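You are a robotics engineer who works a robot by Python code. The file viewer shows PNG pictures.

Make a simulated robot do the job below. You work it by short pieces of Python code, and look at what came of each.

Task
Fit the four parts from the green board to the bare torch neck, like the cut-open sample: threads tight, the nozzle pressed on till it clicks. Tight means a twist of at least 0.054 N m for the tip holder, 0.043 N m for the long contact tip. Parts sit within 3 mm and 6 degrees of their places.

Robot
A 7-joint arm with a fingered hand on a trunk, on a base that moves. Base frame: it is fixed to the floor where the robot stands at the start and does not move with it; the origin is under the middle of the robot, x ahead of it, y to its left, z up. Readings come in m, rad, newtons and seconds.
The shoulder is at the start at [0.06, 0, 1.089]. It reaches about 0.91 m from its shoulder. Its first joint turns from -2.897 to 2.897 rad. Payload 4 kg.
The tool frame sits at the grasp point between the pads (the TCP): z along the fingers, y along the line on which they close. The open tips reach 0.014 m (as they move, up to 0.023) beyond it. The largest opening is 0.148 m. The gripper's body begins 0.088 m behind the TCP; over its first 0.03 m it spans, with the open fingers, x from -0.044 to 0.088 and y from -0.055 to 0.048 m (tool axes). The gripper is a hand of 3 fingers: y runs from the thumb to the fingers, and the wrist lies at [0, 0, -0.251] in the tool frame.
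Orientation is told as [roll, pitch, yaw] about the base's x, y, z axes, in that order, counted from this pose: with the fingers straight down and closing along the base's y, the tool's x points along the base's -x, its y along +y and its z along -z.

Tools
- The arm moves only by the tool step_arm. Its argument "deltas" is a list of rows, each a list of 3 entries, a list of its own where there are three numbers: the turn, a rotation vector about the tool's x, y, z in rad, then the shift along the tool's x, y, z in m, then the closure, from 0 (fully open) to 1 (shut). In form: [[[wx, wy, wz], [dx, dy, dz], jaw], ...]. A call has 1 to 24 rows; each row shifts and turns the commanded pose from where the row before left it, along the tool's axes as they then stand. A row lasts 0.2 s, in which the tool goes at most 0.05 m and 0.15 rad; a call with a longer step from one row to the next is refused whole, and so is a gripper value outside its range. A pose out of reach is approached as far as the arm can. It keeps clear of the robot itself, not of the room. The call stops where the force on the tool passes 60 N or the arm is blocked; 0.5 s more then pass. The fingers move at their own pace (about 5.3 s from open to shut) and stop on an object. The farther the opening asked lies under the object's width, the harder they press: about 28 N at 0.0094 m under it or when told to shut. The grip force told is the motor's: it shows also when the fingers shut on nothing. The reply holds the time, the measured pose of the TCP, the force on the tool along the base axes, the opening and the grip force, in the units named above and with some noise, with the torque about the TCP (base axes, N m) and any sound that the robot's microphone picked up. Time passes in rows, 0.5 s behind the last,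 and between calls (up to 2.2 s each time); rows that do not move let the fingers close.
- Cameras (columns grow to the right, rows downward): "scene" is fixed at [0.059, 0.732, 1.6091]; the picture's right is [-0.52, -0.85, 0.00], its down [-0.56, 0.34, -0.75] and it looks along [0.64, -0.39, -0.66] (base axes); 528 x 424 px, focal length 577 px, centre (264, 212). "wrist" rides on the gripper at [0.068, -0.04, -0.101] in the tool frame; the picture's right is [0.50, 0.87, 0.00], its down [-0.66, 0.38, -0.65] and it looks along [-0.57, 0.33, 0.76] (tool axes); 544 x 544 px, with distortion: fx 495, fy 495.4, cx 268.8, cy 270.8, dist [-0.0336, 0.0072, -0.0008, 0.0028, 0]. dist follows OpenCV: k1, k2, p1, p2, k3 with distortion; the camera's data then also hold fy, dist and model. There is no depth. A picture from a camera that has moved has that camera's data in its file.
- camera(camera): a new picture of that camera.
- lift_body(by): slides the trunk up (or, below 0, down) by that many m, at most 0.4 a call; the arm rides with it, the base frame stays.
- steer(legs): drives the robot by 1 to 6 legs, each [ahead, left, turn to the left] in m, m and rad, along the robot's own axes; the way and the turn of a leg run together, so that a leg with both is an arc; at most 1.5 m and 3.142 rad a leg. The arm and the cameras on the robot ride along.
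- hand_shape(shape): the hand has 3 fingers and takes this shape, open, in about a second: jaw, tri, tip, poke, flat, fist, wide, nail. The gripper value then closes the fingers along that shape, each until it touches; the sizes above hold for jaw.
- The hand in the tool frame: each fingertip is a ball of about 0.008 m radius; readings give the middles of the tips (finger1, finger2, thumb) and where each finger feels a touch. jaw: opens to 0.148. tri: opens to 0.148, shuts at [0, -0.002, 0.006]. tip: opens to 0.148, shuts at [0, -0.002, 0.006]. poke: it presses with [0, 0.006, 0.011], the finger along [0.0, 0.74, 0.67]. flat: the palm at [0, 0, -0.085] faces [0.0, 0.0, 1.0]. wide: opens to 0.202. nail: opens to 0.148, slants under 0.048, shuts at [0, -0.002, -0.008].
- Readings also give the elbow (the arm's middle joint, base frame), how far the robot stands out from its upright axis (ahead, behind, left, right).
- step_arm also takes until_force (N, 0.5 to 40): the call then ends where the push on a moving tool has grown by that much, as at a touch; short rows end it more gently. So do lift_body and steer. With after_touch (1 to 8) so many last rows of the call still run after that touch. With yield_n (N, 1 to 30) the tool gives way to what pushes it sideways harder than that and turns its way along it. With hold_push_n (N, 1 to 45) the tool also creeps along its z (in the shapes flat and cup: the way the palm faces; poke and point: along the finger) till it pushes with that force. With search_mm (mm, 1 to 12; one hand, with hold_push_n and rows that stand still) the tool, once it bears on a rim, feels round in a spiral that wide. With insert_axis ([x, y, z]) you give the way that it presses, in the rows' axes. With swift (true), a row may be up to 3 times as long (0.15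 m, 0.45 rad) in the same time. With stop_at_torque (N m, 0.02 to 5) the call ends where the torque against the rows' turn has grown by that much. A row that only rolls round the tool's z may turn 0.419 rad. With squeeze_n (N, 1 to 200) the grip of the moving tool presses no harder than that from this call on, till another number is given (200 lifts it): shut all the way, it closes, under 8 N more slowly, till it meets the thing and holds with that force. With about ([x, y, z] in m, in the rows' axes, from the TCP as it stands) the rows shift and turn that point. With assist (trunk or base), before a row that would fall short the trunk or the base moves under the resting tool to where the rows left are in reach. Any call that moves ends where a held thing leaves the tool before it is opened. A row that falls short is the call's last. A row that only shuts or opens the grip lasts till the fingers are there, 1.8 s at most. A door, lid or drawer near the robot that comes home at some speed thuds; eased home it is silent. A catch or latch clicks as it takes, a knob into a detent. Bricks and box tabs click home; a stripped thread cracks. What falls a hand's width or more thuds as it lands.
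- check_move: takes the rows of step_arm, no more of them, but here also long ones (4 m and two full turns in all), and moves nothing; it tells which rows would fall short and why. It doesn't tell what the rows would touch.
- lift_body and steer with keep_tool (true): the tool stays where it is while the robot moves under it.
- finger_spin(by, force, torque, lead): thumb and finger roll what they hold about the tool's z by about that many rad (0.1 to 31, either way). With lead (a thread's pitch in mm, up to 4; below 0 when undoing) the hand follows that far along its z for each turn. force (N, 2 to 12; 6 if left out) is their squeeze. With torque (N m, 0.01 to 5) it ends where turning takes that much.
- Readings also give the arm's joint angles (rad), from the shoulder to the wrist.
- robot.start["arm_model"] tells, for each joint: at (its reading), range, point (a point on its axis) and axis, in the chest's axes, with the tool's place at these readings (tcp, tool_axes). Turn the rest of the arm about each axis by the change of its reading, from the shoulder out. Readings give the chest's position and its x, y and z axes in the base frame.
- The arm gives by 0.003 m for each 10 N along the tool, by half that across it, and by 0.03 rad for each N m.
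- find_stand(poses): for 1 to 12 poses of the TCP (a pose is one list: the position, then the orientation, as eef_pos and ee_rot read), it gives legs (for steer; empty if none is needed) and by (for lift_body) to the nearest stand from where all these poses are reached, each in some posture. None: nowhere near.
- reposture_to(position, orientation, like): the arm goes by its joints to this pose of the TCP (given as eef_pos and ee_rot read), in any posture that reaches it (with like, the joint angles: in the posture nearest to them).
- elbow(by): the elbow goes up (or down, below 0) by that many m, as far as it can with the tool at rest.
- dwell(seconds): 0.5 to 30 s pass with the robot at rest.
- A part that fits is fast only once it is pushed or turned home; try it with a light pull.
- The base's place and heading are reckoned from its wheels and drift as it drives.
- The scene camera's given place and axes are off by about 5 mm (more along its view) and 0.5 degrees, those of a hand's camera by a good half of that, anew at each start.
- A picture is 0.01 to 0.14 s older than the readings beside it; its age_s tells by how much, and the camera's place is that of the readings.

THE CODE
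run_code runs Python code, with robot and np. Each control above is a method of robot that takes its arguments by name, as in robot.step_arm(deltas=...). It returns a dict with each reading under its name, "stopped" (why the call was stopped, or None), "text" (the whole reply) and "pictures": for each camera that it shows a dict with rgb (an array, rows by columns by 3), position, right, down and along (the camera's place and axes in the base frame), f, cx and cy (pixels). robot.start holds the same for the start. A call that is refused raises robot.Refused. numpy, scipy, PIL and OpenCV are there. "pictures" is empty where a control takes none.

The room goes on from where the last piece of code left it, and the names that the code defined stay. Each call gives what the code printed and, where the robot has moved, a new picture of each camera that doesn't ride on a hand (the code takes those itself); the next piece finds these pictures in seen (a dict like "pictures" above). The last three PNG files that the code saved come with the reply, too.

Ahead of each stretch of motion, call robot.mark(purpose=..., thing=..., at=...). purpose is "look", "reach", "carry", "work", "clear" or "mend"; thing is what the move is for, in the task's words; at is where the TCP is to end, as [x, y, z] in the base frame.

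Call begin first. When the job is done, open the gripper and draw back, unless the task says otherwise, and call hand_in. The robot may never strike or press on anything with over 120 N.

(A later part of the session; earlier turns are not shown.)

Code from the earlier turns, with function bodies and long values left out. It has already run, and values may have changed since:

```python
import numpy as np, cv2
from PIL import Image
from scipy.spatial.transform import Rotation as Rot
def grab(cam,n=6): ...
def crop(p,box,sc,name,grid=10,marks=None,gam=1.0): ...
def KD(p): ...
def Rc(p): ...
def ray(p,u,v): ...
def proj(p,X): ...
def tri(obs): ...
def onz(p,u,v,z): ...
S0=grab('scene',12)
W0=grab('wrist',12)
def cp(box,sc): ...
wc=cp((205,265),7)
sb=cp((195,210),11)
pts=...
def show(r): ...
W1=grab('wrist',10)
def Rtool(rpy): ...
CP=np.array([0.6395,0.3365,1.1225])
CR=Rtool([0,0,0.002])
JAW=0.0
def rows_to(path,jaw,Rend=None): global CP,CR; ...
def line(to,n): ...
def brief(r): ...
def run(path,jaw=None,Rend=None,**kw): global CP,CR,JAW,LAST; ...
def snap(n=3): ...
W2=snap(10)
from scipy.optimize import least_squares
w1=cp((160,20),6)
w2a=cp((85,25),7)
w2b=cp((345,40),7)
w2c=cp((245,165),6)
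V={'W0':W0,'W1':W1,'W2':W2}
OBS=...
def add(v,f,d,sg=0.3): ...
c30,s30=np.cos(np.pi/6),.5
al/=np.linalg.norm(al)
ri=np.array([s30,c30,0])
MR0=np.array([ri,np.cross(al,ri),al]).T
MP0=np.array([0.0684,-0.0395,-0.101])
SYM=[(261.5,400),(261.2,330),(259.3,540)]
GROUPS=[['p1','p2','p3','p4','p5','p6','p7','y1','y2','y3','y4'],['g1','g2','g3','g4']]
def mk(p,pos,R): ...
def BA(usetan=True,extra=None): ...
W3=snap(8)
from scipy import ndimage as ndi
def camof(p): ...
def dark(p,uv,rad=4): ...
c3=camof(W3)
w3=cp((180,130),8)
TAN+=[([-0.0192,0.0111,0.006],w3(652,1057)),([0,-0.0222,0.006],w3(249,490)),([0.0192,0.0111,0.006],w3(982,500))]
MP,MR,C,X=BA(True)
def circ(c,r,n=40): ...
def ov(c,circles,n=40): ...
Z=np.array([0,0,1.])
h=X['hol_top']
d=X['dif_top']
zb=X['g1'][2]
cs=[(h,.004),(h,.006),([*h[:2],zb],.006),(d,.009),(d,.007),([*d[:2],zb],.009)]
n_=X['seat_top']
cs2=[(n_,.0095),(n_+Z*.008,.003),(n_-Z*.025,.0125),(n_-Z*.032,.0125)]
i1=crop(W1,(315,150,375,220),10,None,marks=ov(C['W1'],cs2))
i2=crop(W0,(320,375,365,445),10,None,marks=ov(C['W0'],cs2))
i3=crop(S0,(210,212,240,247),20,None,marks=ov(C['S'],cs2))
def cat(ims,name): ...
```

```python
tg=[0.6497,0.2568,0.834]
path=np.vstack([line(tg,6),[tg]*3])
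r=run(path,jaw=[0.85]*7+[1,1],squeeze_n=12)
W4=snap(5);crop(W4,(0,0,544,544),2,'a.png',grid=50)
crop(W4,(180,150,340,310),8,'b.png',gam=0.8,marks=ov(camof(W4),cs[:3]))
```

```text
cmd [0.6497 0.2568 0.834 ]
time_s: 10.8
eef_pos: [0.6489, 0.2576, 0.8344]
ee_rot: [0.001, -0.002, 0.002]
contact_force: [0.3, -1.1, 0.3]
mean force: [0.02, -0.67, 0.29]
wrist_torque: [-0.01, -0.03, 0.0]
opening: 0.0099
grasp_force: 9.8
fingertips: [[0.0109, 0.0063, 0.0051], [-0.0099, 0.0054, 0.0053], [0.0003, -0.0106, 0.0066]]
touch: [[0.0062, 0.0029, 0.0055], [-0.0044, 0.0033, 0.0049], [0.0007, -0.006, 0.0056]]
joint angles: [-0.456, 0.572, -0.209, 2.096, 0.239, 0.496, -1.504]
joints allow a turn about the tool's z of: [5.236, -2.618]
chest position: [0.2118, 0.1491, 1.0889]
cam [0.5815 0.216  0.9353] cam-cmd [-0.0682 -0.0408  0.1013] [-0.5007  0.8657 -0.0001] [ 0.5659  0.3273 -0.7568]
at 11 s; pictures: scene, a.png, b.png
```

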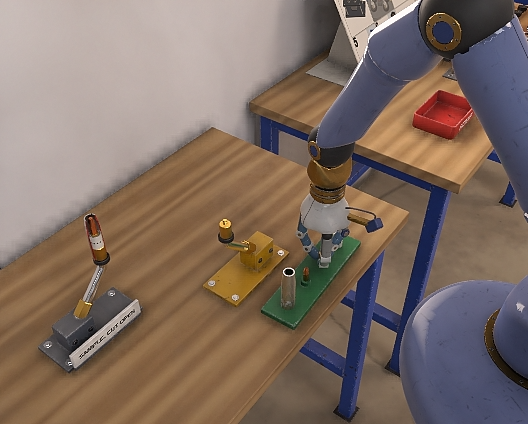

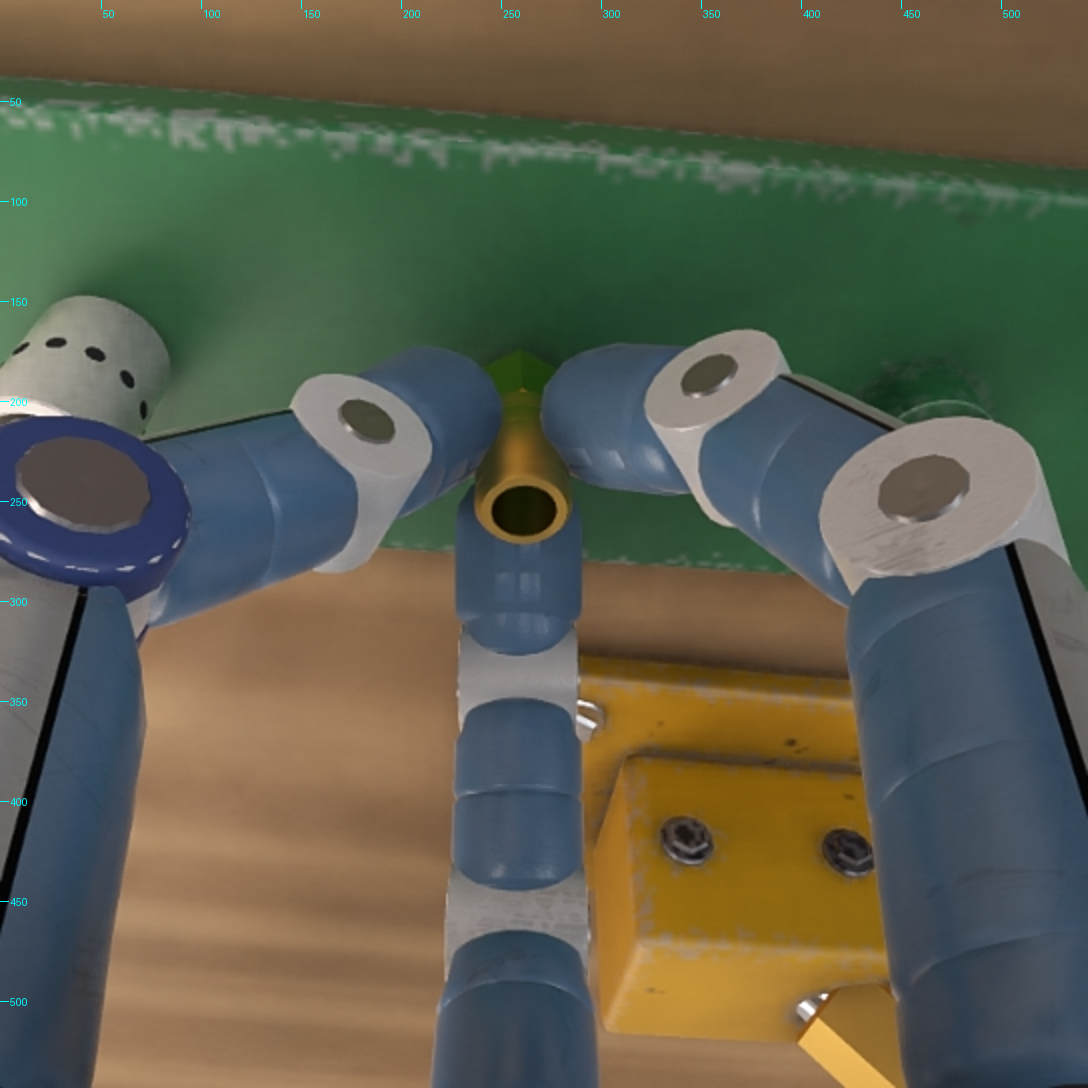

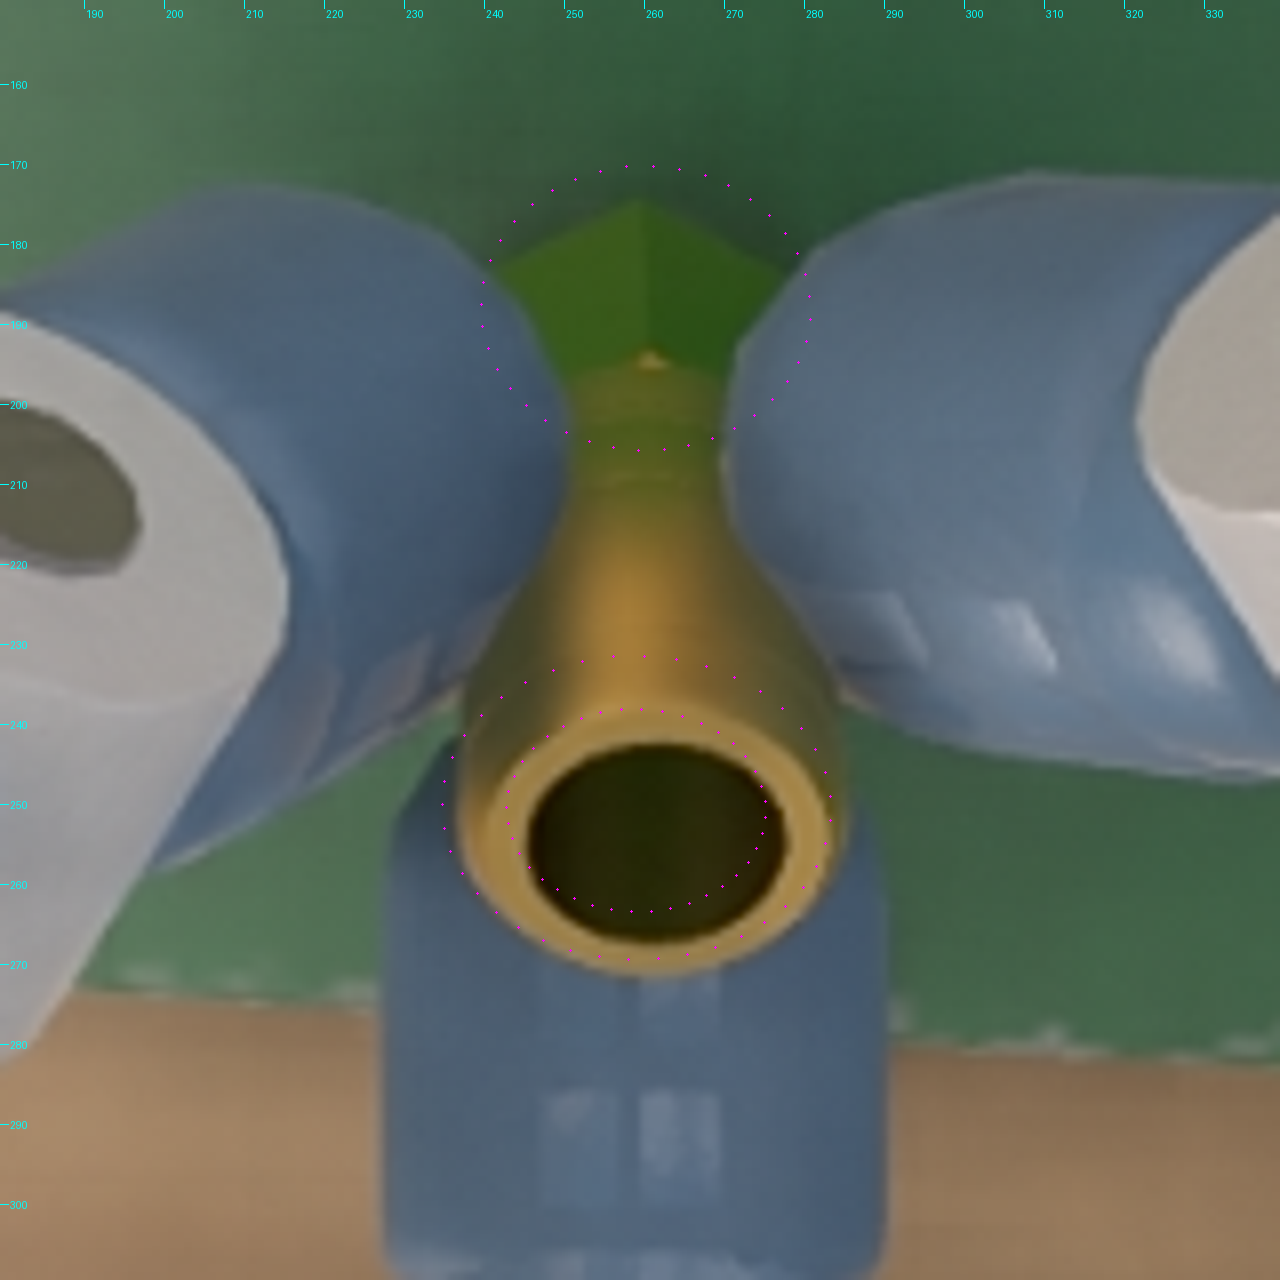

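```python
def curve(ctrl,n,lead=0.0,tail=0.0):
    # straight lead (up), bezier, straight tail (down); smooth speed
    P=[CP+Z*lead]+[np.array(c,float) for c in ctrl];end=P[-1].copy();P[-1]=end+Z*tail
    t=np.linspace(0,1,200)[:,None];Q=[np.tile(p,(200,1)) for p in P]
    while len(Q)>1: Q=[(1-t)*a+t*b for a,b in zip(Q[:-1],Q[1:])]
    D=np.vstack([CP,Q[0],end]);s=np.r_[0,np.cumsum(np.linalg.norm(np.diff(D,axis=0),axis=1)+1e-12)]
    u=(1-np.cos(np.pi*np.arange(1,n+1)/n))/2*s[-1]
    return np.c_[[np.interp(u,s,D[:,i]) for i in range(3)]].T
c4=camof(W4);V['W4']=W4
for n in['p1','q1']:
    uv=proj(c4,X[n])[0];d=dark(W4,uv+[0,2]);print(n,uv,d);OBS.append(('W4',n,d,0.3))
robot.mark(purpose='carry',thing='tip holder',at=[0.6954,0.4291,0.987])
path=curve([[0.6497,0.2568,0.99],[0.67,0.33,1.04],[0.6954,0.4291,1.014]],20,lead=0.03)
print(robot.check_move(deltas=rows_to(path,1)[0])['text'])
r=run(path)
W5=snap(8);crop(W5,(0,0,544,544),2,'a.png',grid=50)
crop(W5,(190,80,330,280),7,'b.png',gam=0.8,marks=ov(camof(W5),cs2))
```

```text
p1 [397.6115 370.5128] (np.float64(395.2600498048098), np.float64(370.8453280260579))
q1 [327.4993 494.7603] (np.float64(325.03303606594983), np.float64(494.69778053429224))
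every row is in reach
fingertips at the last pose, as now bent (base frame): [[0.684, 0.436, 1.009], [0.705, 0.436, 1.009], [0.695, 0.419, 1.008]]
cmd [0.6954 0.4291 1.014 ]
time_s: 15.1
eef_pos: [0.6953, 0.4299, 1.0119]
ee_rot: [-0.001, -0.002, 0.002]
contact_force: [-0.2, 0.9, 0.3]
wrist_torque: [0.01, 0.0, 0.01]
opening: 0.0098
grasp_force: 12.2
fingertips: [[0.0109, 0.0063, 0.0051], [-0.0096, 0.0049, 0.0047], [0.0003, -0.0106, 0.0066]]
touch: [[0.0063, 0.0034, 0.0049], [-0.0053, 0.0035, 0.0054], [0.0011, -0.0066, 0.0068]]
joint angles: [-0.731, 0.527, -0.211, 1.473, 0.115, 1.155, -1.07]
joints allow a turn about the tool's z of: [4.712, -2.094]
chest position: [0.2118, 0.1493, 1.0886]
cam [0.6283 0.3897 1.1146] cam-cmd [-0.0671 -0.0394  0.1006] [-0.5015  0.8651 -0.0003] [ 0.564   0.3267 -0.7584]
at 15 s; pictures: scene, a.png, b.png
```

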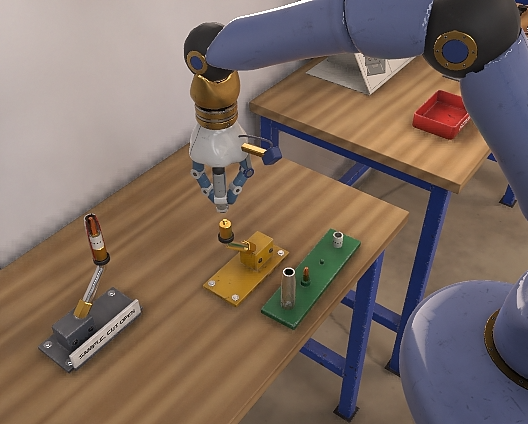

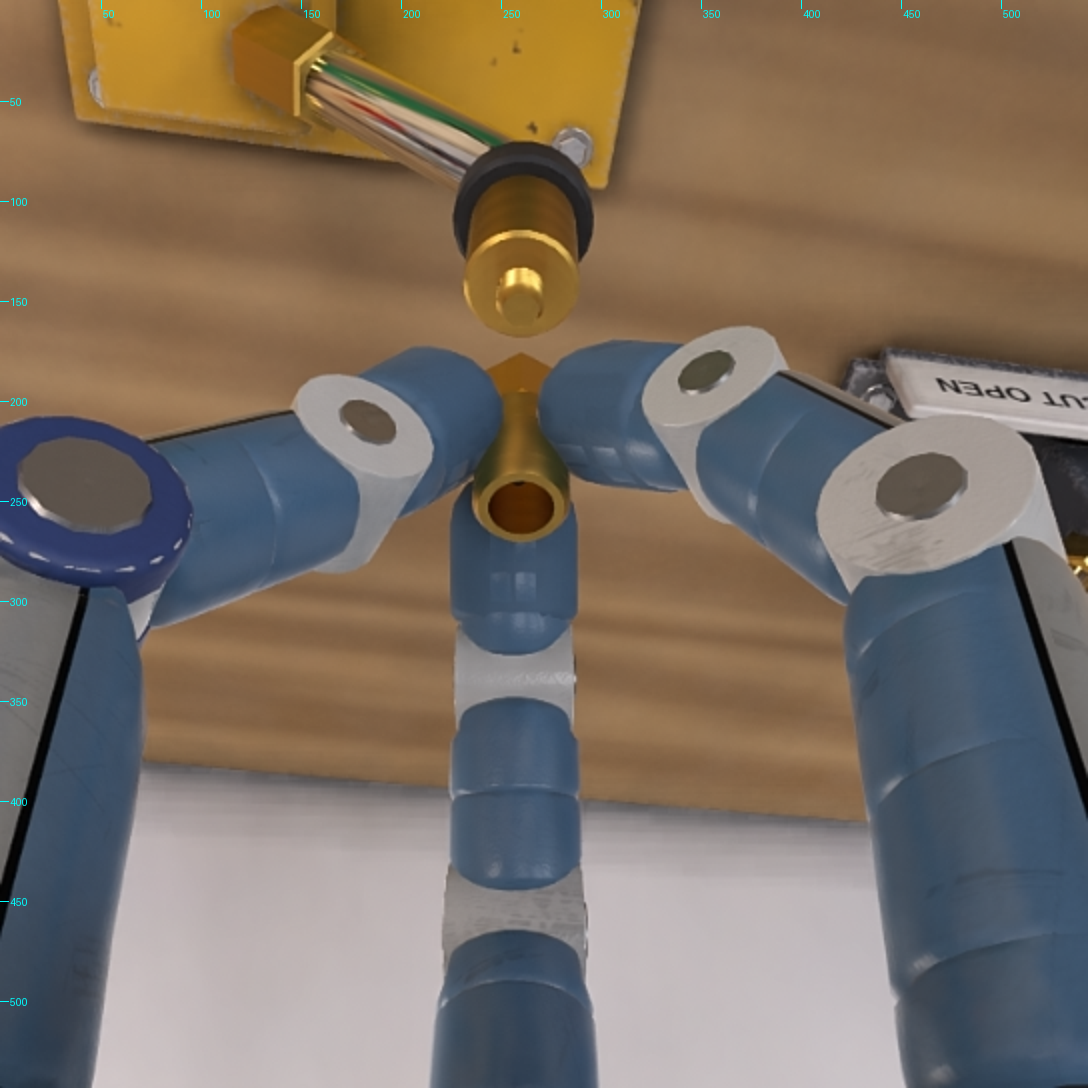

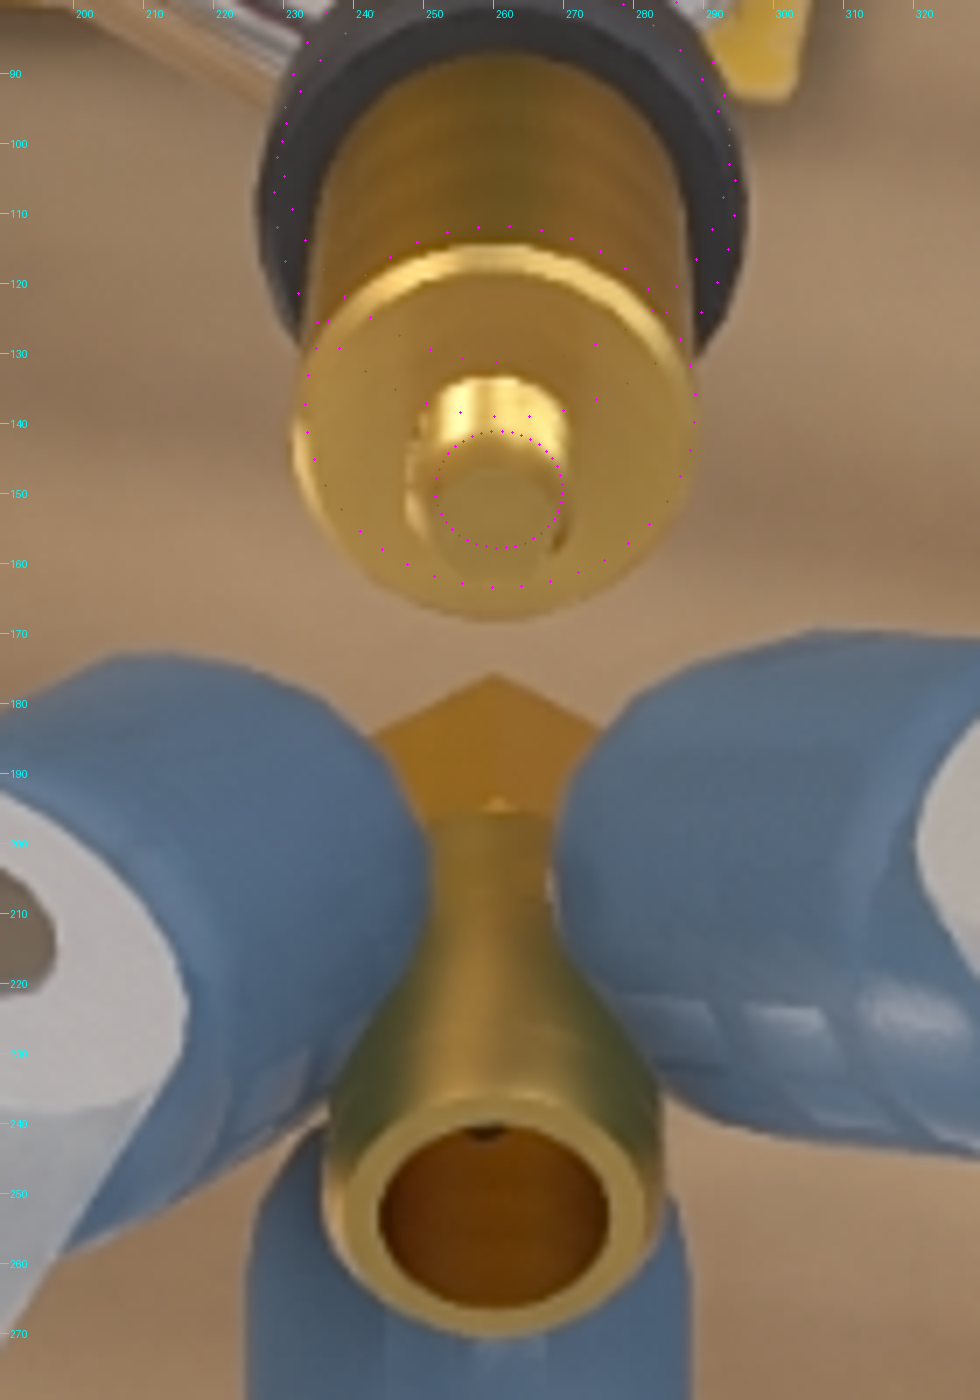

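```python
c5=camof(W5);V['W5']=W5
for n in['p3','p4','p7','q1']:
    uv=proj(c5,X[n])[0];d=dark(W5,uv+[0,2],4);print(n,uv,d);OBS.append(('W5',n,d,0.3))
w5=cp((190,80),7)
add('W5',w5,{'seat_top':(494,447),'stud_top':(491,524)},0.4);add('W5',w5,{'y3':(797,104)},0.8)
OBS.append(('W5','y4',(37.3,59),0.8))
def extra(MP,MR,C,X): return (X['seat_top']-X['stud_top'])[:2]/0.0001
MP,MR,C,X=BA(True,extra)
T=mk(W0,MP,MR)
def intool(v,P): return MP+MR@(Rc(C[v]).T@(P-C[v]['position']))
fw=np.array([-c30,s30,0])
def rf(p): return np.array([p@ri,p@fw,p[2]])*1000
print('seat',rf(intool('W5',X['seat_top'])),'stud',rf(intool('W5',X['stud_top'])))
ht=intool('W4',X['hol_top']);print('holder top before',rf(ht))
print('top now',rf(onz(T,*w5(494,1216),ht[2])),'W4',rf(onz(T,261.7,254.8,ht[2])))
# holder's length and hex corner from W3
for L in(.027,.028,.029):
    z=intool('W3',X['hol_top']);cn=onz(T,262,123.6,z[2]+L);print(L,'corner rel',rf(cn-z),'now',rf(onz(T,*w5(493,672),ht[2]+L)),'W4',rf(onz(T,259.5,174.2,ht[2]+L)))
n_=X['seat_top'];cs2=[(n_,.0092),(n_+Z*.008,.003),(n_-Z*.001,.01),(n_-Z*.025,.01),(n_-Z*.032,.013)]
crop(W5,(210,60,310,180),9,'b.png',gam=0.8,marks=ov(C['W5'],cs2))
```

```text
p3 [258.3555  21.8443] (np.float64(257.53616557292463), np.float64(24.682656606424032))
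p4 [266.2747  61.1695] (np.float64(265.7513516053362), np.float64(63.43798047292358))
p7 [246.9701  28.392 ] (np.float64(246.52150557247657), np.float64(30.534457942152194))
q1 [55.1271  7.284 ] (np.float64(54.05866057882275), np.float64(9.45154303426915))
cost 26.283363209070888 147
mount [-0.0005  0.0032  0.001  -0.0061 -0.0051  0.0025] scene [ 0.0017  0.0018 -0.0067  0.007   0.0009  0.0045] r -0.00018509015627637864
W0 [ 0.0006 -0.0003  0.     -0.0004 -0.0004  0.0008]
W1 [ 0.0003 -0.0002  0.0003  0.0007 -0.0002 -0.0018]
W2 [ 0.0002  0.      0.0003  0.0008 -0.0008 -0.0007]
W3 [ 0.0001 -0.0001 -0.0003 -0.0012  0.0002  0.0006]
W4 [-0.0003  0.0003  0.0001 -0.0001 -0.0002  0.0008]
W5 [-0.0004  0.     -0.0003 -0.0005  0.0001 -0.    ]
sd mount [0.0007 0.0005 0.0012 0.0019 0.0023 0.0027]
dif_top [0.6753 0.2027 0.8358]
g1 [0.6583 0.1576 0.8092]
hol_top [0.6503 0.257  0.8383]
noz_top [0.6001 0.3655 0.8938]
p1 [0.7004 0.3508 0.8062]
seat_top [0.6968 0.4298 0.9573]
stud_top [0.6968 0.4298 0.9654]
tip_top [0.6252 0.3113 0.8502]
seat [-0.3241  1.9045 56.4171] stud [-0.3034  1.8977 48.2737]
holder top before [-0.5499  0.7398 -4.2404]
top now [ 0.3853  1.1609 -4.2404] W4 [ 0.7858  1.6742 -4.2404]
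0.027 corner rel [ 0.4765 -6.6206 27.    ] now [ 0.1329 -5.1115 22.7596] W4 [ 0.0176 -5.5296 22.7596]
0.028 corner rel [ 0.4633 -6.1618 28.    ] now [ 0.1137 -4.5264 23.7596] W4 [-0.0026 -4.948  23.7596]
0.029 corner rel [ 0.4502 -5.703  29.    ] now [ 0.0945 -3.9414 24.7596] W4 [-0.0228 -4.3663 24.7596]
at 15 s; pictures: b.png
```

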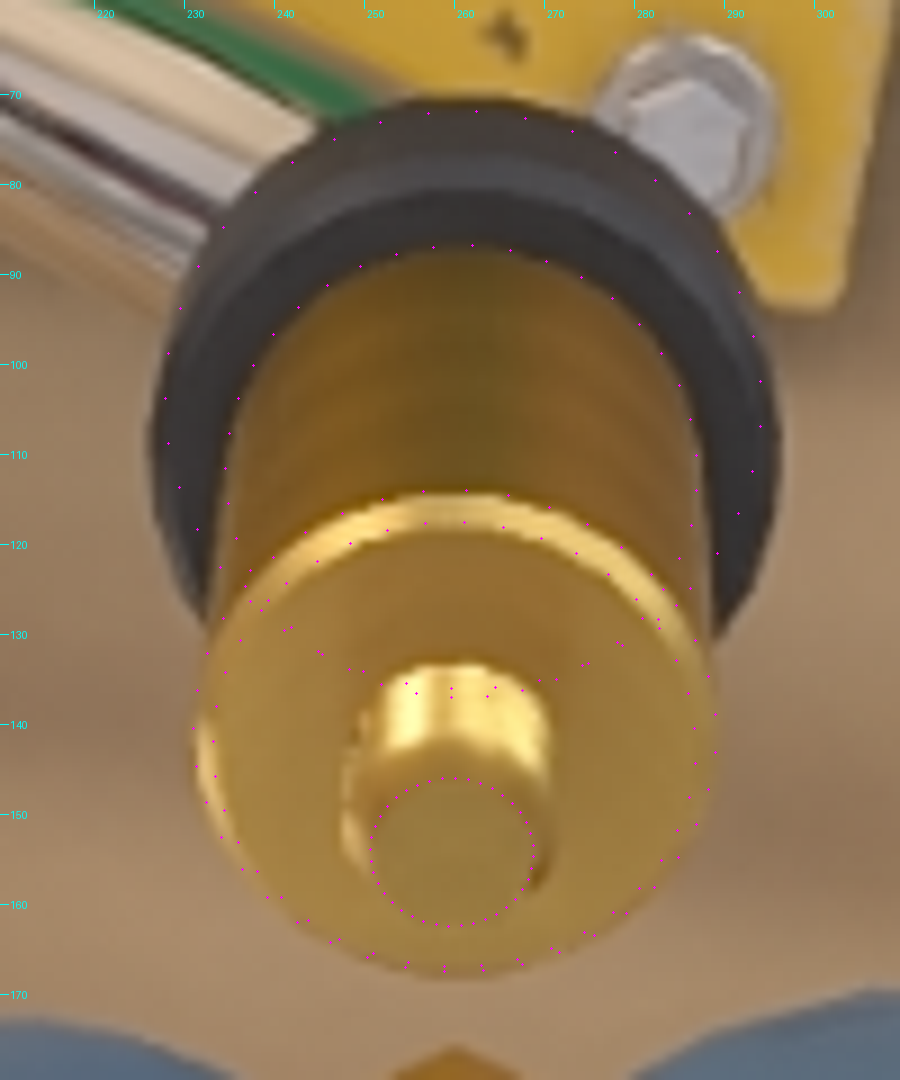

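```python
def dRF(r_,f_): return CR@(ri*r_+fw*f_)/1000
def down(dxy,fast,slow,step=0.001,**kw):
    global CP
    p0=CP.copy();nf=max(1,int(np.ceil(fast/0.005)));path=[p0+dxy*min(1,(i+1)/max(1,nf-1))-Z*fast*(i+1)/nf for i in range(nf)]
    ns=int(round(slow/step));path+=[path[-1]-Z*step*(i+1) for i in range(ns)]
    r=run(np.array(path),**kw)
    if r['stopped']: CP[2]=r['eef_pos'][2]
    return r
r=down(dRF(-0.15,0.4),0.022,0.011,until_force=3)
W6=snap(6);crop(W6,(190,100,330,280),7,'b.png',gam=0.8,marks=ov(camof(W6),cs2))
```

```text
cmd [0.6958 0.4292 0.981 ]
time_s: 18.5
eef_pos: [0.6948, 0.4297, 0.9846]
ee_rot: [0.001, -0.002, 0.002]
contact_force: [0.8, -1.1, 1.3]
wrist_torque: [0.02, 0.02, -0.03]
opening: 0.0093
grasp_force: 11.5
fingertips: [[0.0104, 0.005, 0.005], [-0.0096, 0.0049, 0.0047], [0.0003, -0.0106, 0.0066]]
touch: [[0.0064, 0.0022, 0.0051], [-0.005, 0.0034, 0.0053], [0.0004, -0.0061, 0.0058]]
joint angles: [-0.724, 0.557, -0.201, 1.517, 0.12, 1.082, -1.075]
joints allow a turn about the tool's z of: [4.712, -2.618]
chest position: [0.2117, 0.1492, 1.0886]
stopped in row 15: the force on the tool changed by as much as was asked; the commanded pose now lies on the row's line, as far along as the tool got
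cam [0.6272 0.3897 1.0862] cam-cmd [-0.0686 -0.0395  0.1016] [-0.5027  0.8645  0.0002] [ 0.565   0.3287 -0.7569]
at 19 s; pictures: scene, b.png
```

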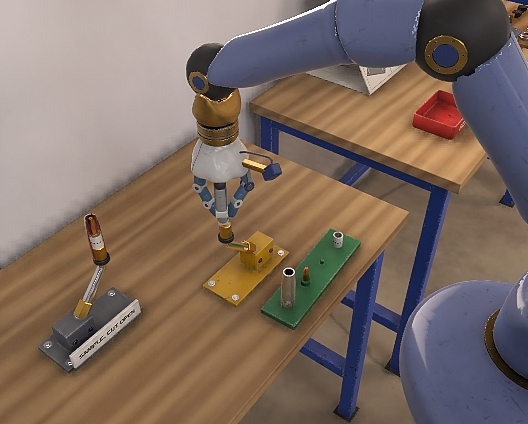

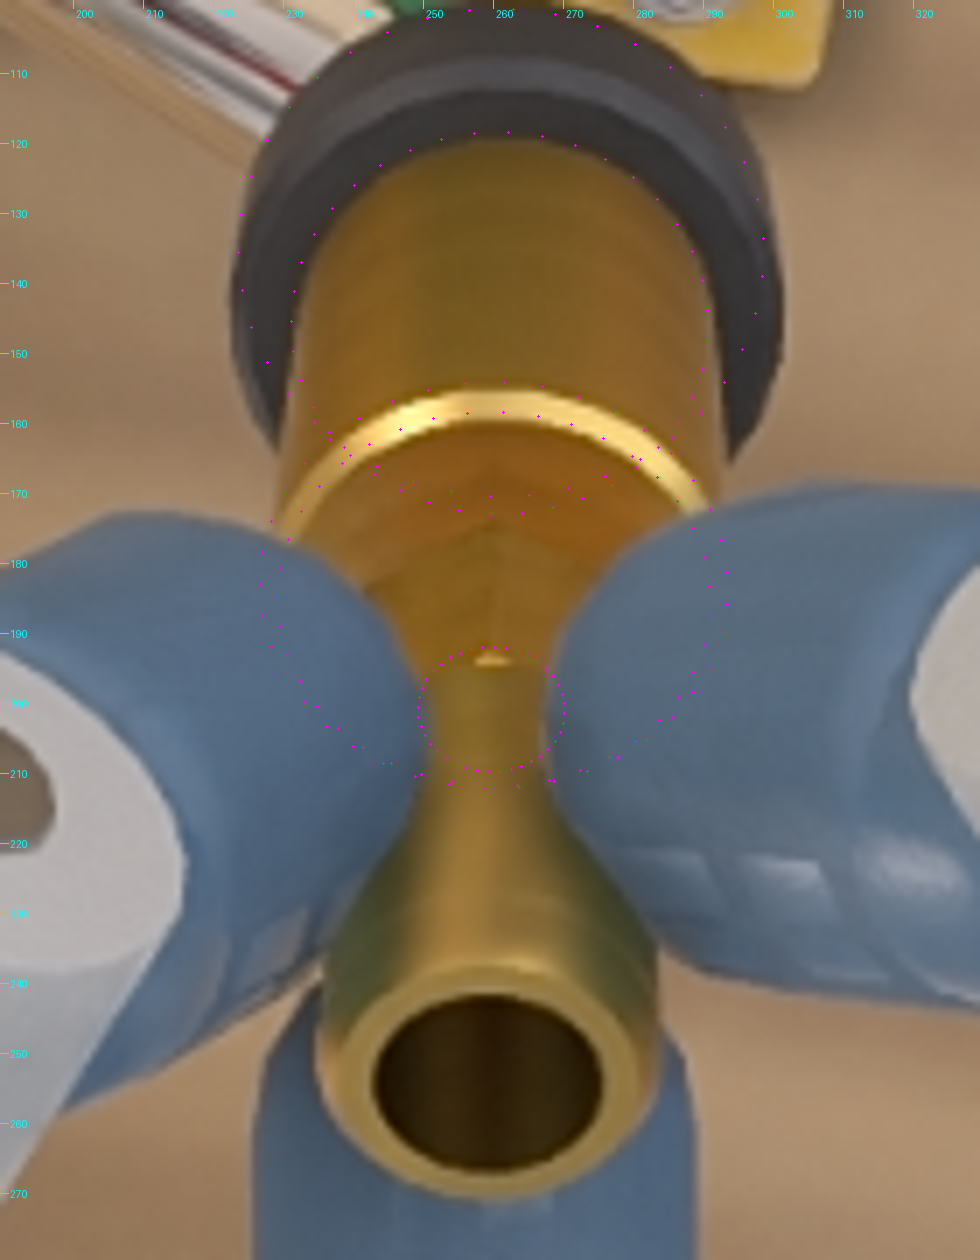

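```python
robot.mark(purpose='work',thing='tip holder',at=[0.6958,0.4292,0.9815])
def spin(**kw):
    global LAST,JAW
    r=robot.finger_spin(**kw);LAST=r;brief(r);CP[2]=r['eef_pos'][2];JAW=1-r['opening']/0.148;return r
r=spin(by=6.28,force=8,torque=0.075,lead=1.0)
W7=snap(6);crop(W7,(190,100,330,280),7,'b.png',gam=0.8,marks=ov(camof(W7),cs2))
```

```text
time_s: 34.4
eef_pos: [0.6943, 0.4306, 0.9846]
ee_rot: [0.006, 0.001, -3.137]
contact_force: [0.5, -0.7, 0.0]
mean force: [0.63, -0.59, -0.21]
wrist_torque: [-0.04, 0.0, -0.01]
opening: 0.0157
grasp_force: 0.1
fingertips: [[0.014, 0.0079, 0.0058], [-0.013, 0.0093, 0.0057], [-0.0005, -0.0151, 0.0064]]
joint angles: [-0.995, 0.618, -0.597, 1.522, 0.365, 1.117, 1.892]
chest position: [0.2117, 0.1493, 1.0888]
fingers rolled: 6.283
strokes: 3
cam [0.7626 0.4701 1.0853] cam-cmd [0.0668 0.0409 0.1007] [ 0.5033 -0.8641  0.0056] [-0.5635 -0.3331 -0.756 ]
at 34 s; pictures: scene, b.png
```

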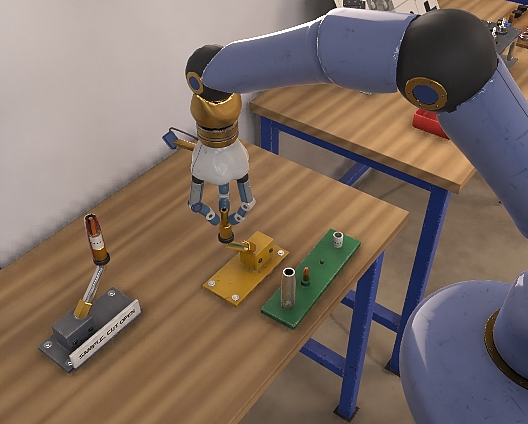

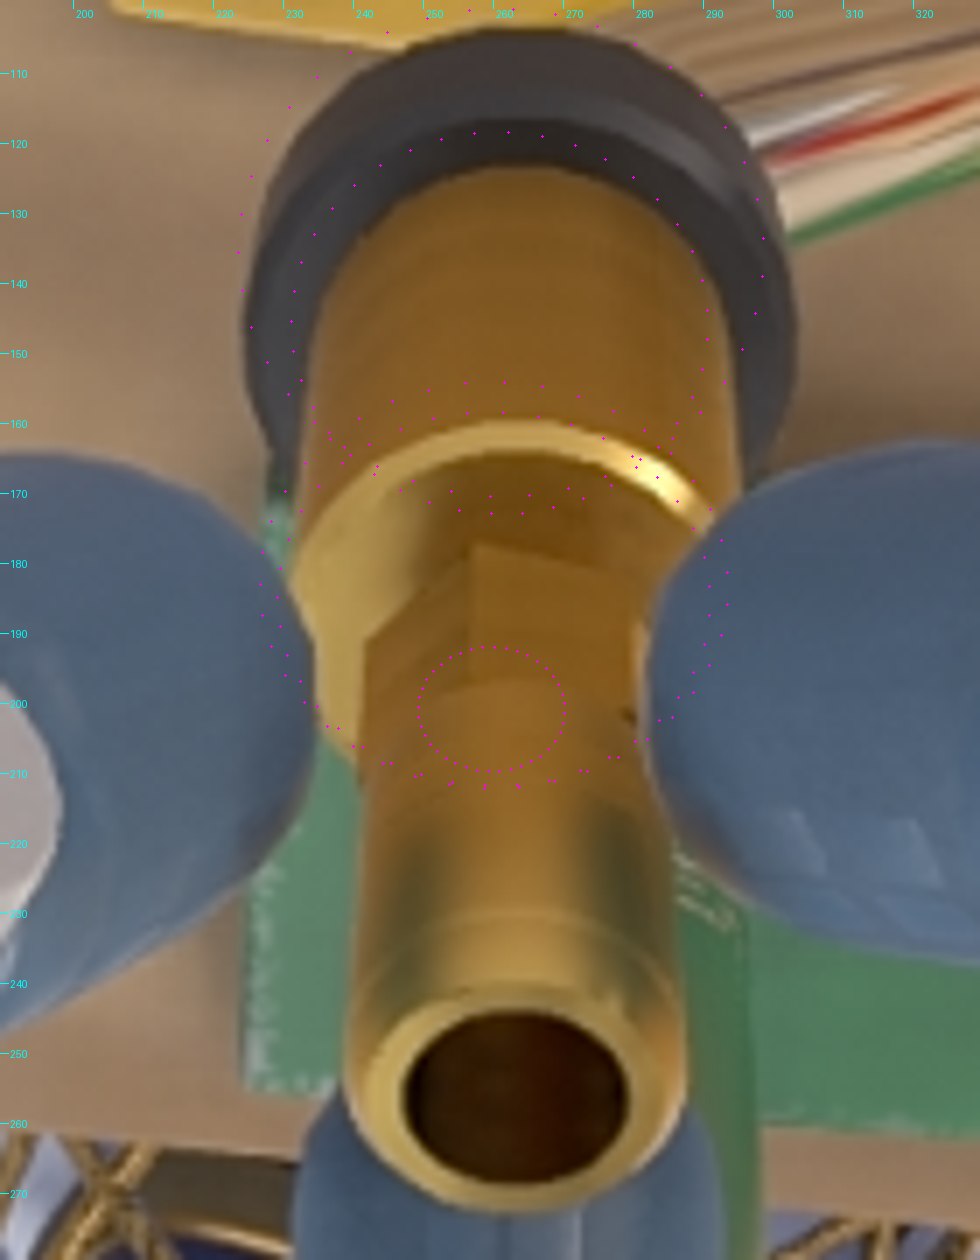

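```python
def height(zs,edge,top,rr=0.0092):
    e=onz(T,*edge,zs);c=e+fw*rr
    o,d=ray(T,*top);t=((c-o)@fw)/(d@fw);P=o+d*t
    print('seat',rf(c),'top',rf(P),'h',(zs-P[2])*1000)
for dz in(0,.001):
    height(0.9846-0.9573+dz,(260.5,159.4),(259.2,254.2))
    height(0.9838-0.9573+dz,(263.2,163.9),(263.2,256.1))
CR=Rtool([0,0,-3.139]);W7['cmdR']=CR.copy()
crop(W7,(0,0,544,544),2,'a.png',grid=50)
```

```text
seat [ 0.278   1.4996 27.3   ] top [ 0.1623  1.4996 -4.2132] h 31.513243655964487
seat [ 1.047   2.5013 26.5   ] top [ 1.1502  2.5013 -3.7509] h 30.2509000492272
seat [ 0.2606  2.0434 28.3   ] top [ 0.1462  2.0434 -3.549 ] h 31.848973842026936
seat [ 1.0356  3.0565 27.5   ] top [ 1.1409  3.0565 -3.0781] h 30.57808006655112
at 34 s; pictures: a.png
```

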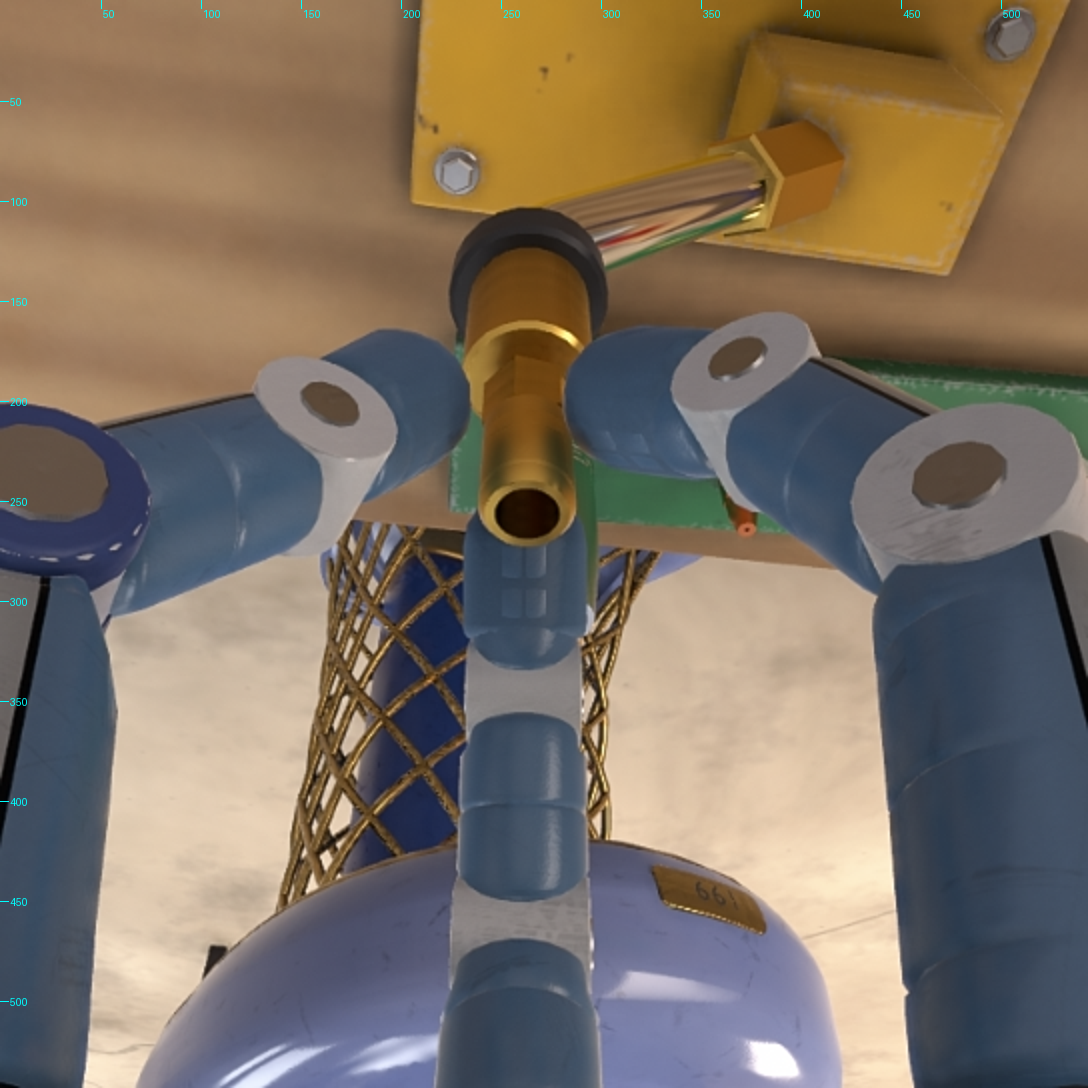

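```python
r=spin(by=18,force=8,torque=0.08,lead=1.25)
CR=Rtool([0,0,r['ee_rot'][2]])
W8=snap(6);crop(W8,(190,100,330,280),7,'b.png',gam=0.8)
```

```text
time_s: 93.4
eef_pos: [0.6933, 0.4277, 0.9786]
ee_rot: [0.003, -0.023, 3.041]
contact_force: [-0.2, -0.8, 0.8]
mean force: [-0.89, -0.43, 0.32]
wrist_torque: [-0.02, -0.01, 0.02]
opening: 0.0135
grasp_force: 0.0
fingertips: [[0.0133, 0.0037, 0.0049], [-0.007, 0.0096, 0.0038], [0.0002, -0.015, 0.0046]]
touch: [[0.0075, -0.0003, 0.0051], [-0.0019, 0.0043, 0.0051], [0.0018, -0.0075, 0.0048]]
joint angles: [-0.871, 0.597, -0.426, 1.515, 0.272, 1.108, 2.056]
chest position: [0.2117, 0.1492, 1.0888]
fingers rolled: 15.673
strokes: 8
stopped: the twist at the wrist rose to the torque asked for
cam [0.7686 0.4592 1.0774] cam-cmd [0.0728 0.03   0.0988] [ 0.4087 -0.9126 -0.0072] [-0.6128 -0.2686 -0.7432]
at 93 s; pictures: scene, b.png
```

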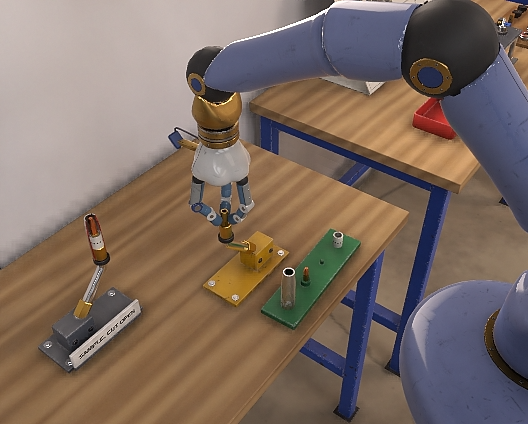

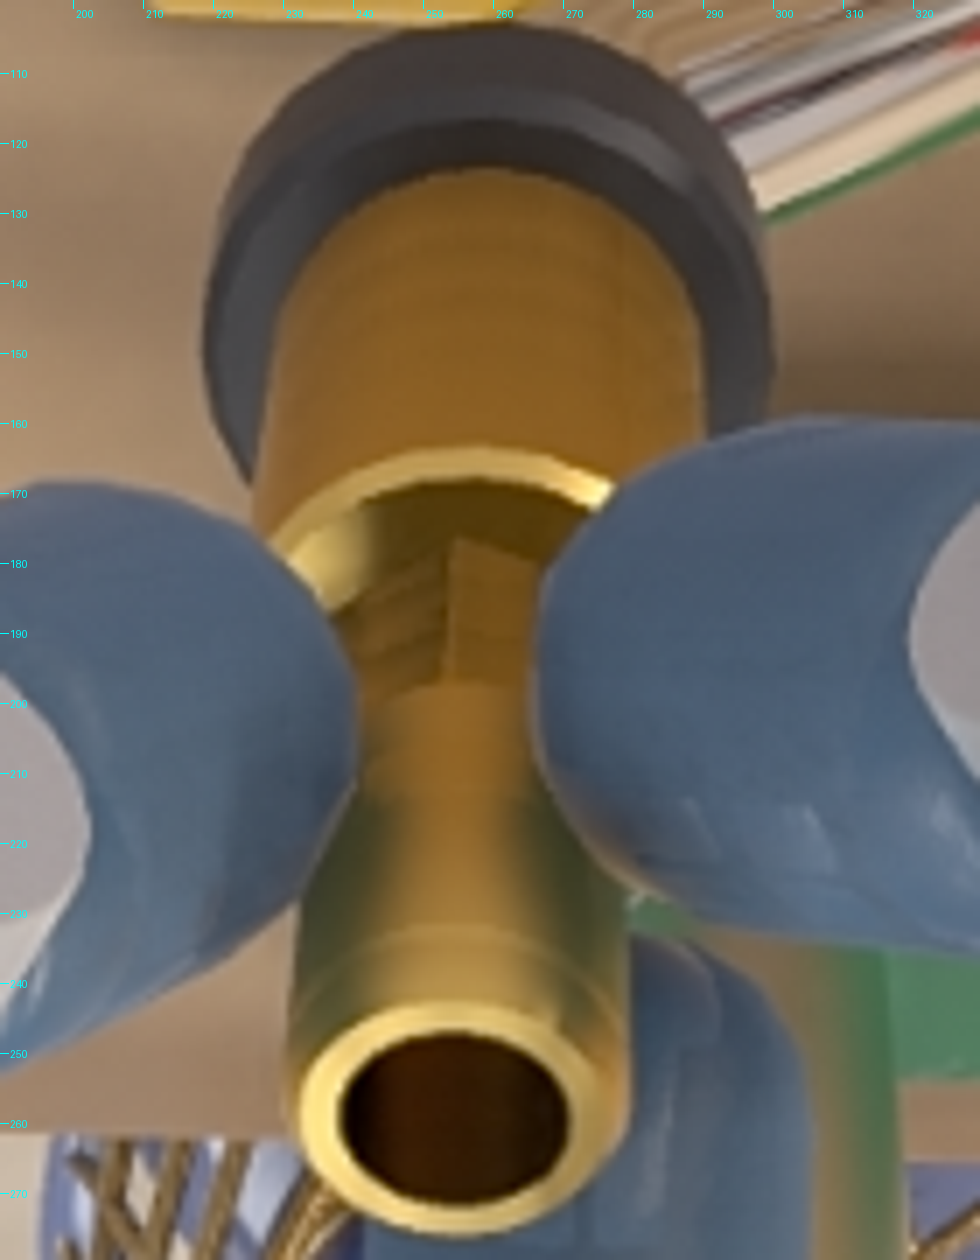

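```python
CR=Rtool(r['ee_rot']);W8['cmdR']=CR.copy();W8['cmd']=np.array([0.6940,0.4277,0.9786])
W7['cmd']=np.array([0.6950,0.4298,0.9842]);W7['cmdR']=Rtool([0.005,0.001,-3.138])
for nm,W in(('W7',W7),('W8',W8)):
    c=camof(W);V[nm]=W
    for n in['p3','p7','q1']:
        uv=proj(c,X[n])[0];d=dark(W,uv,7 if n!='p7' else 6);print(nm,n,uv,np.round(d,1))
pp=['p3','p7','q1','p6','y1','y2']
i1=crop(W7,(190,0,500,150),4,None,marks=proj(camof(W7),[X[n] for n in pp]));i2=crop(W8,(190,0,500,150),4,None,marks=proj(camof(W8),[X[n] for n in pp]))
im=Image.new('RGB',(i1.width,i1.height*2));im.paste(i1,(0,0));im.paste(i2,(0,i1.height));im.save('a.png')
```

```text
W7 p3 [269.569   26.6195] [271.8  34.7]
W7 p7 [282.3011  19.7764] [284.3  16.6]
W7 q1 [474.4888  95.372 ] [474.3 103.9]
W8 p3 [270.7105  18.1085] [271.6  21.7]
W8 p7 [283.1375   9.6275] [283.9  14.2]
W8 q1 [491.3624  68.8488] [489.2  78.9]
at 93 s; pictures: a.png
```

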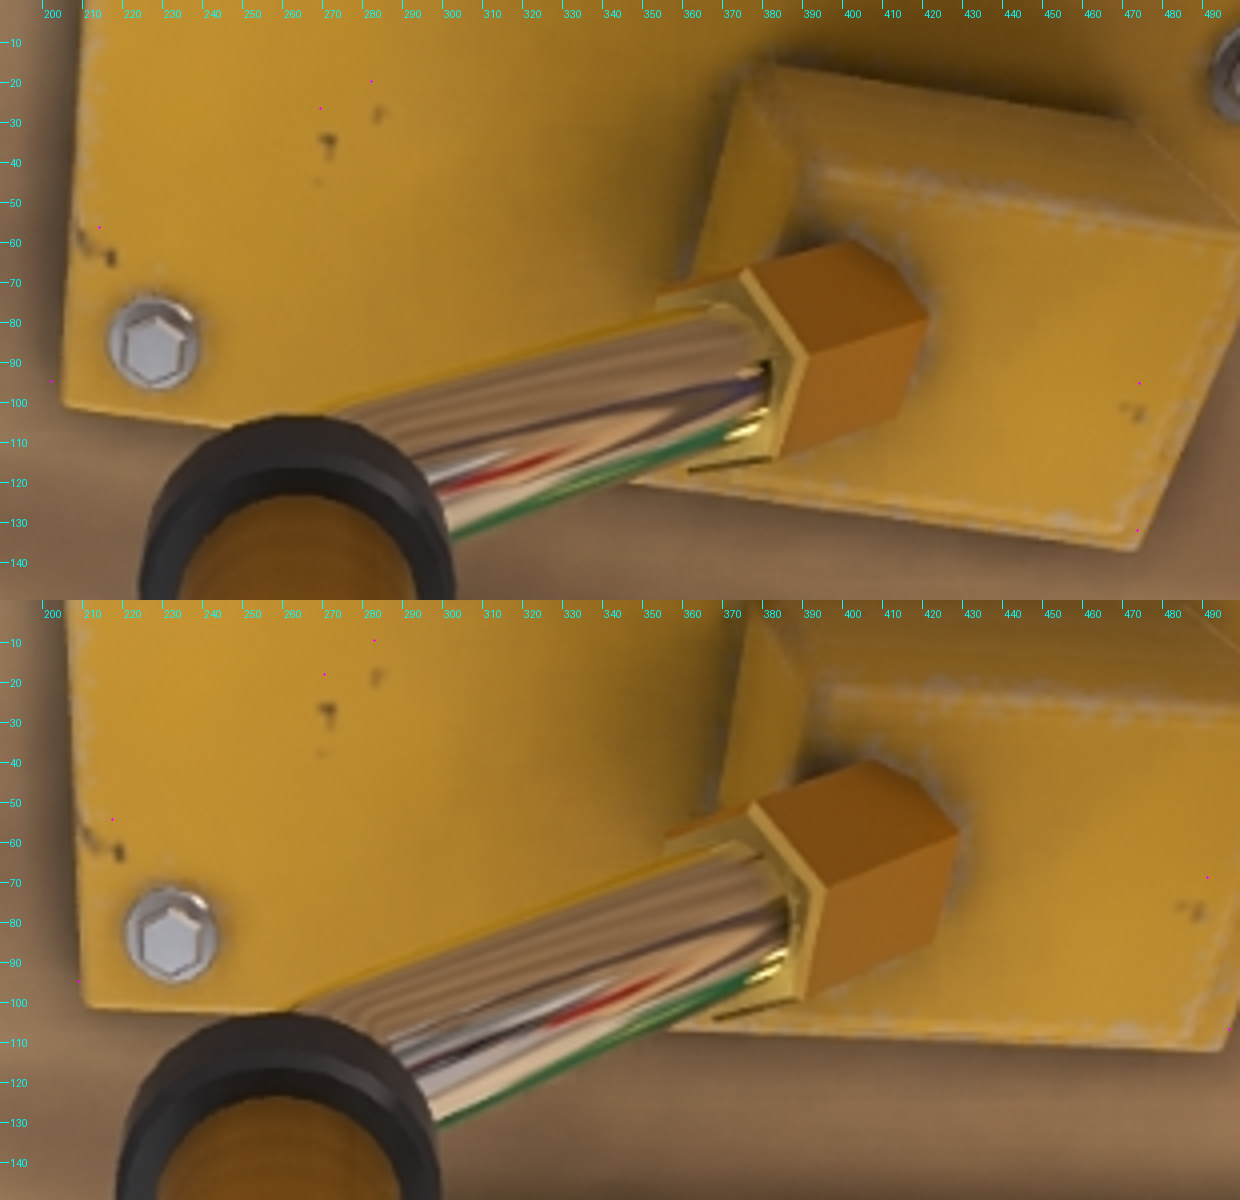

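```python
f7=cp((190,0),4);f8=lambda x,y:f7(x,y-600)
for nm,W,f,dd in(('W7',W7,f7,{'p3':(328,143),'p7':(379,114),'p6':(111,258),'q1':(1138,415)}),('W8',W8,f8,{'p3':(327,712),'p7':(377,678),'p6':(119,853),'q1':(1198,913)})):
    add(nm,f,dd,0.4)
add('W7',f7,{'y2':(62,407),'y1':(1138,552)},0.7);add('W8',f8,{'y2':(83,1008),'y1':(1223,1052)},0.7)
def seatpix(edge,zs): return tuple(proj(T,onz(T,*edge,zs)+fw*0.0092)[0])
V['W6']=W6
OBS+=[('W6','seat_top',seatpix((260.5,159.4),.0273),0.4),('W7','seat_top',seatpix((263.2,163.9),.0265),0.4),('W8','seat_top',seatpix((257.6,167.7),.0215),0.5)]
MP,MR,C,X=BA(True,extra);T=mk(W0,MP,MR)
def onaxis(c,uv,A):
    o,d=ray(c,*uv);t=((A-o)[:2]@d[:2])/(d[:2]@d[:2]);return o+d*t
for v,uv in(('W6',(259.2,254.2)),('W7',(263.2,256.1)),('W8',(254.3,259.3))):
    P=onaxis(C[v],uv,X['seat_top']);print(v,(P-X['seat_top'])*1000,rf(intool(v,P)),rf(intool(v,X['seat_top'])))
z=intool('W3',X['hol_top'])
for L in(.027,.028,.029): print(L,rf(onz(T,262,123.6,z[2]+L)-z))
```

```text
cost 34.39405396569427 177
mount [ 0.0011  0.0024 -0.001  -0.0046 -0.0056  0.0025] scene [ 0.0009  0.     -0.0058  0.0069  0.0008  0.0048] r -0.0002881330285078276
W0 [ 0.0005  0.0002  0.0001 -0.0005 -0.0004  0.0005]
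W1 [ 0.0002  0.      0.0001  0.0005 -0.0002 -0.0012]
W2 [ 0.0002  0.0001  0.0003  0.0009 -0.0008 -0.0004]
W3 [ 0.0002 -0.0002 -0.0002 -0.001   0.0001  0.0007]
W4 [-0.0002  0.0003  0.0002  0.     -0.0003  0.0006]
W5 [-0.0005  0.     -0.0006 -0.0006  0.0002  0.0006]
W7 [-0.      0.0002  0.0001  0.0014  0.001  -0.0006]
W8 [ 0.0004 -0.      0.0001 -0.0012 -0.0006 -0.0006]
W6 [-0.0002 -0.0004 -0.0002 -0.0002  0.0001  0.    ]
sd mount [0.0004 0.0003 0.0008 0.0011 0.0013 0.0024]
dif_top [0.6738 0.2017 0.838 ]
g1 [0.6569 0.1566 0.8113]
hol_top [0.6488 0.256  0.8405]
noz_top [0.5984 0.3644 0.896 ]
p1 [0.6988 0.3496 0.8083]
seat_top [0.6948 0.4286 0.9596]
stud_top [0.6948 0.4286 0.9677]
tip_top [0.6236 0.3102 0.8523]
W6 [ 0.0239 -0.0444 31.4154] [ 0.188  -0.7229 -6.679 ] [ 0.2411 -0.7166 24.7364]
W7 [ 0.0101 -0.018  30.2452] [ 1.1592  0.8377 -5.5327] [ 1.0431  0.7839 24.7123]
W8 [-0.1069  0.2771 27.6775] [-0.993  -0.6531 -8.5661] [-0.4884 -1.2286 19.1024]
0.027 [ 0.4375 -6.608  27.    ]
0.028 [ 0.4228 -6.1497 28.    ]
0.029 [ 0.4081 -5.6913 29.    ]
at 93 s; pictures: none, as the robot has not moved
```

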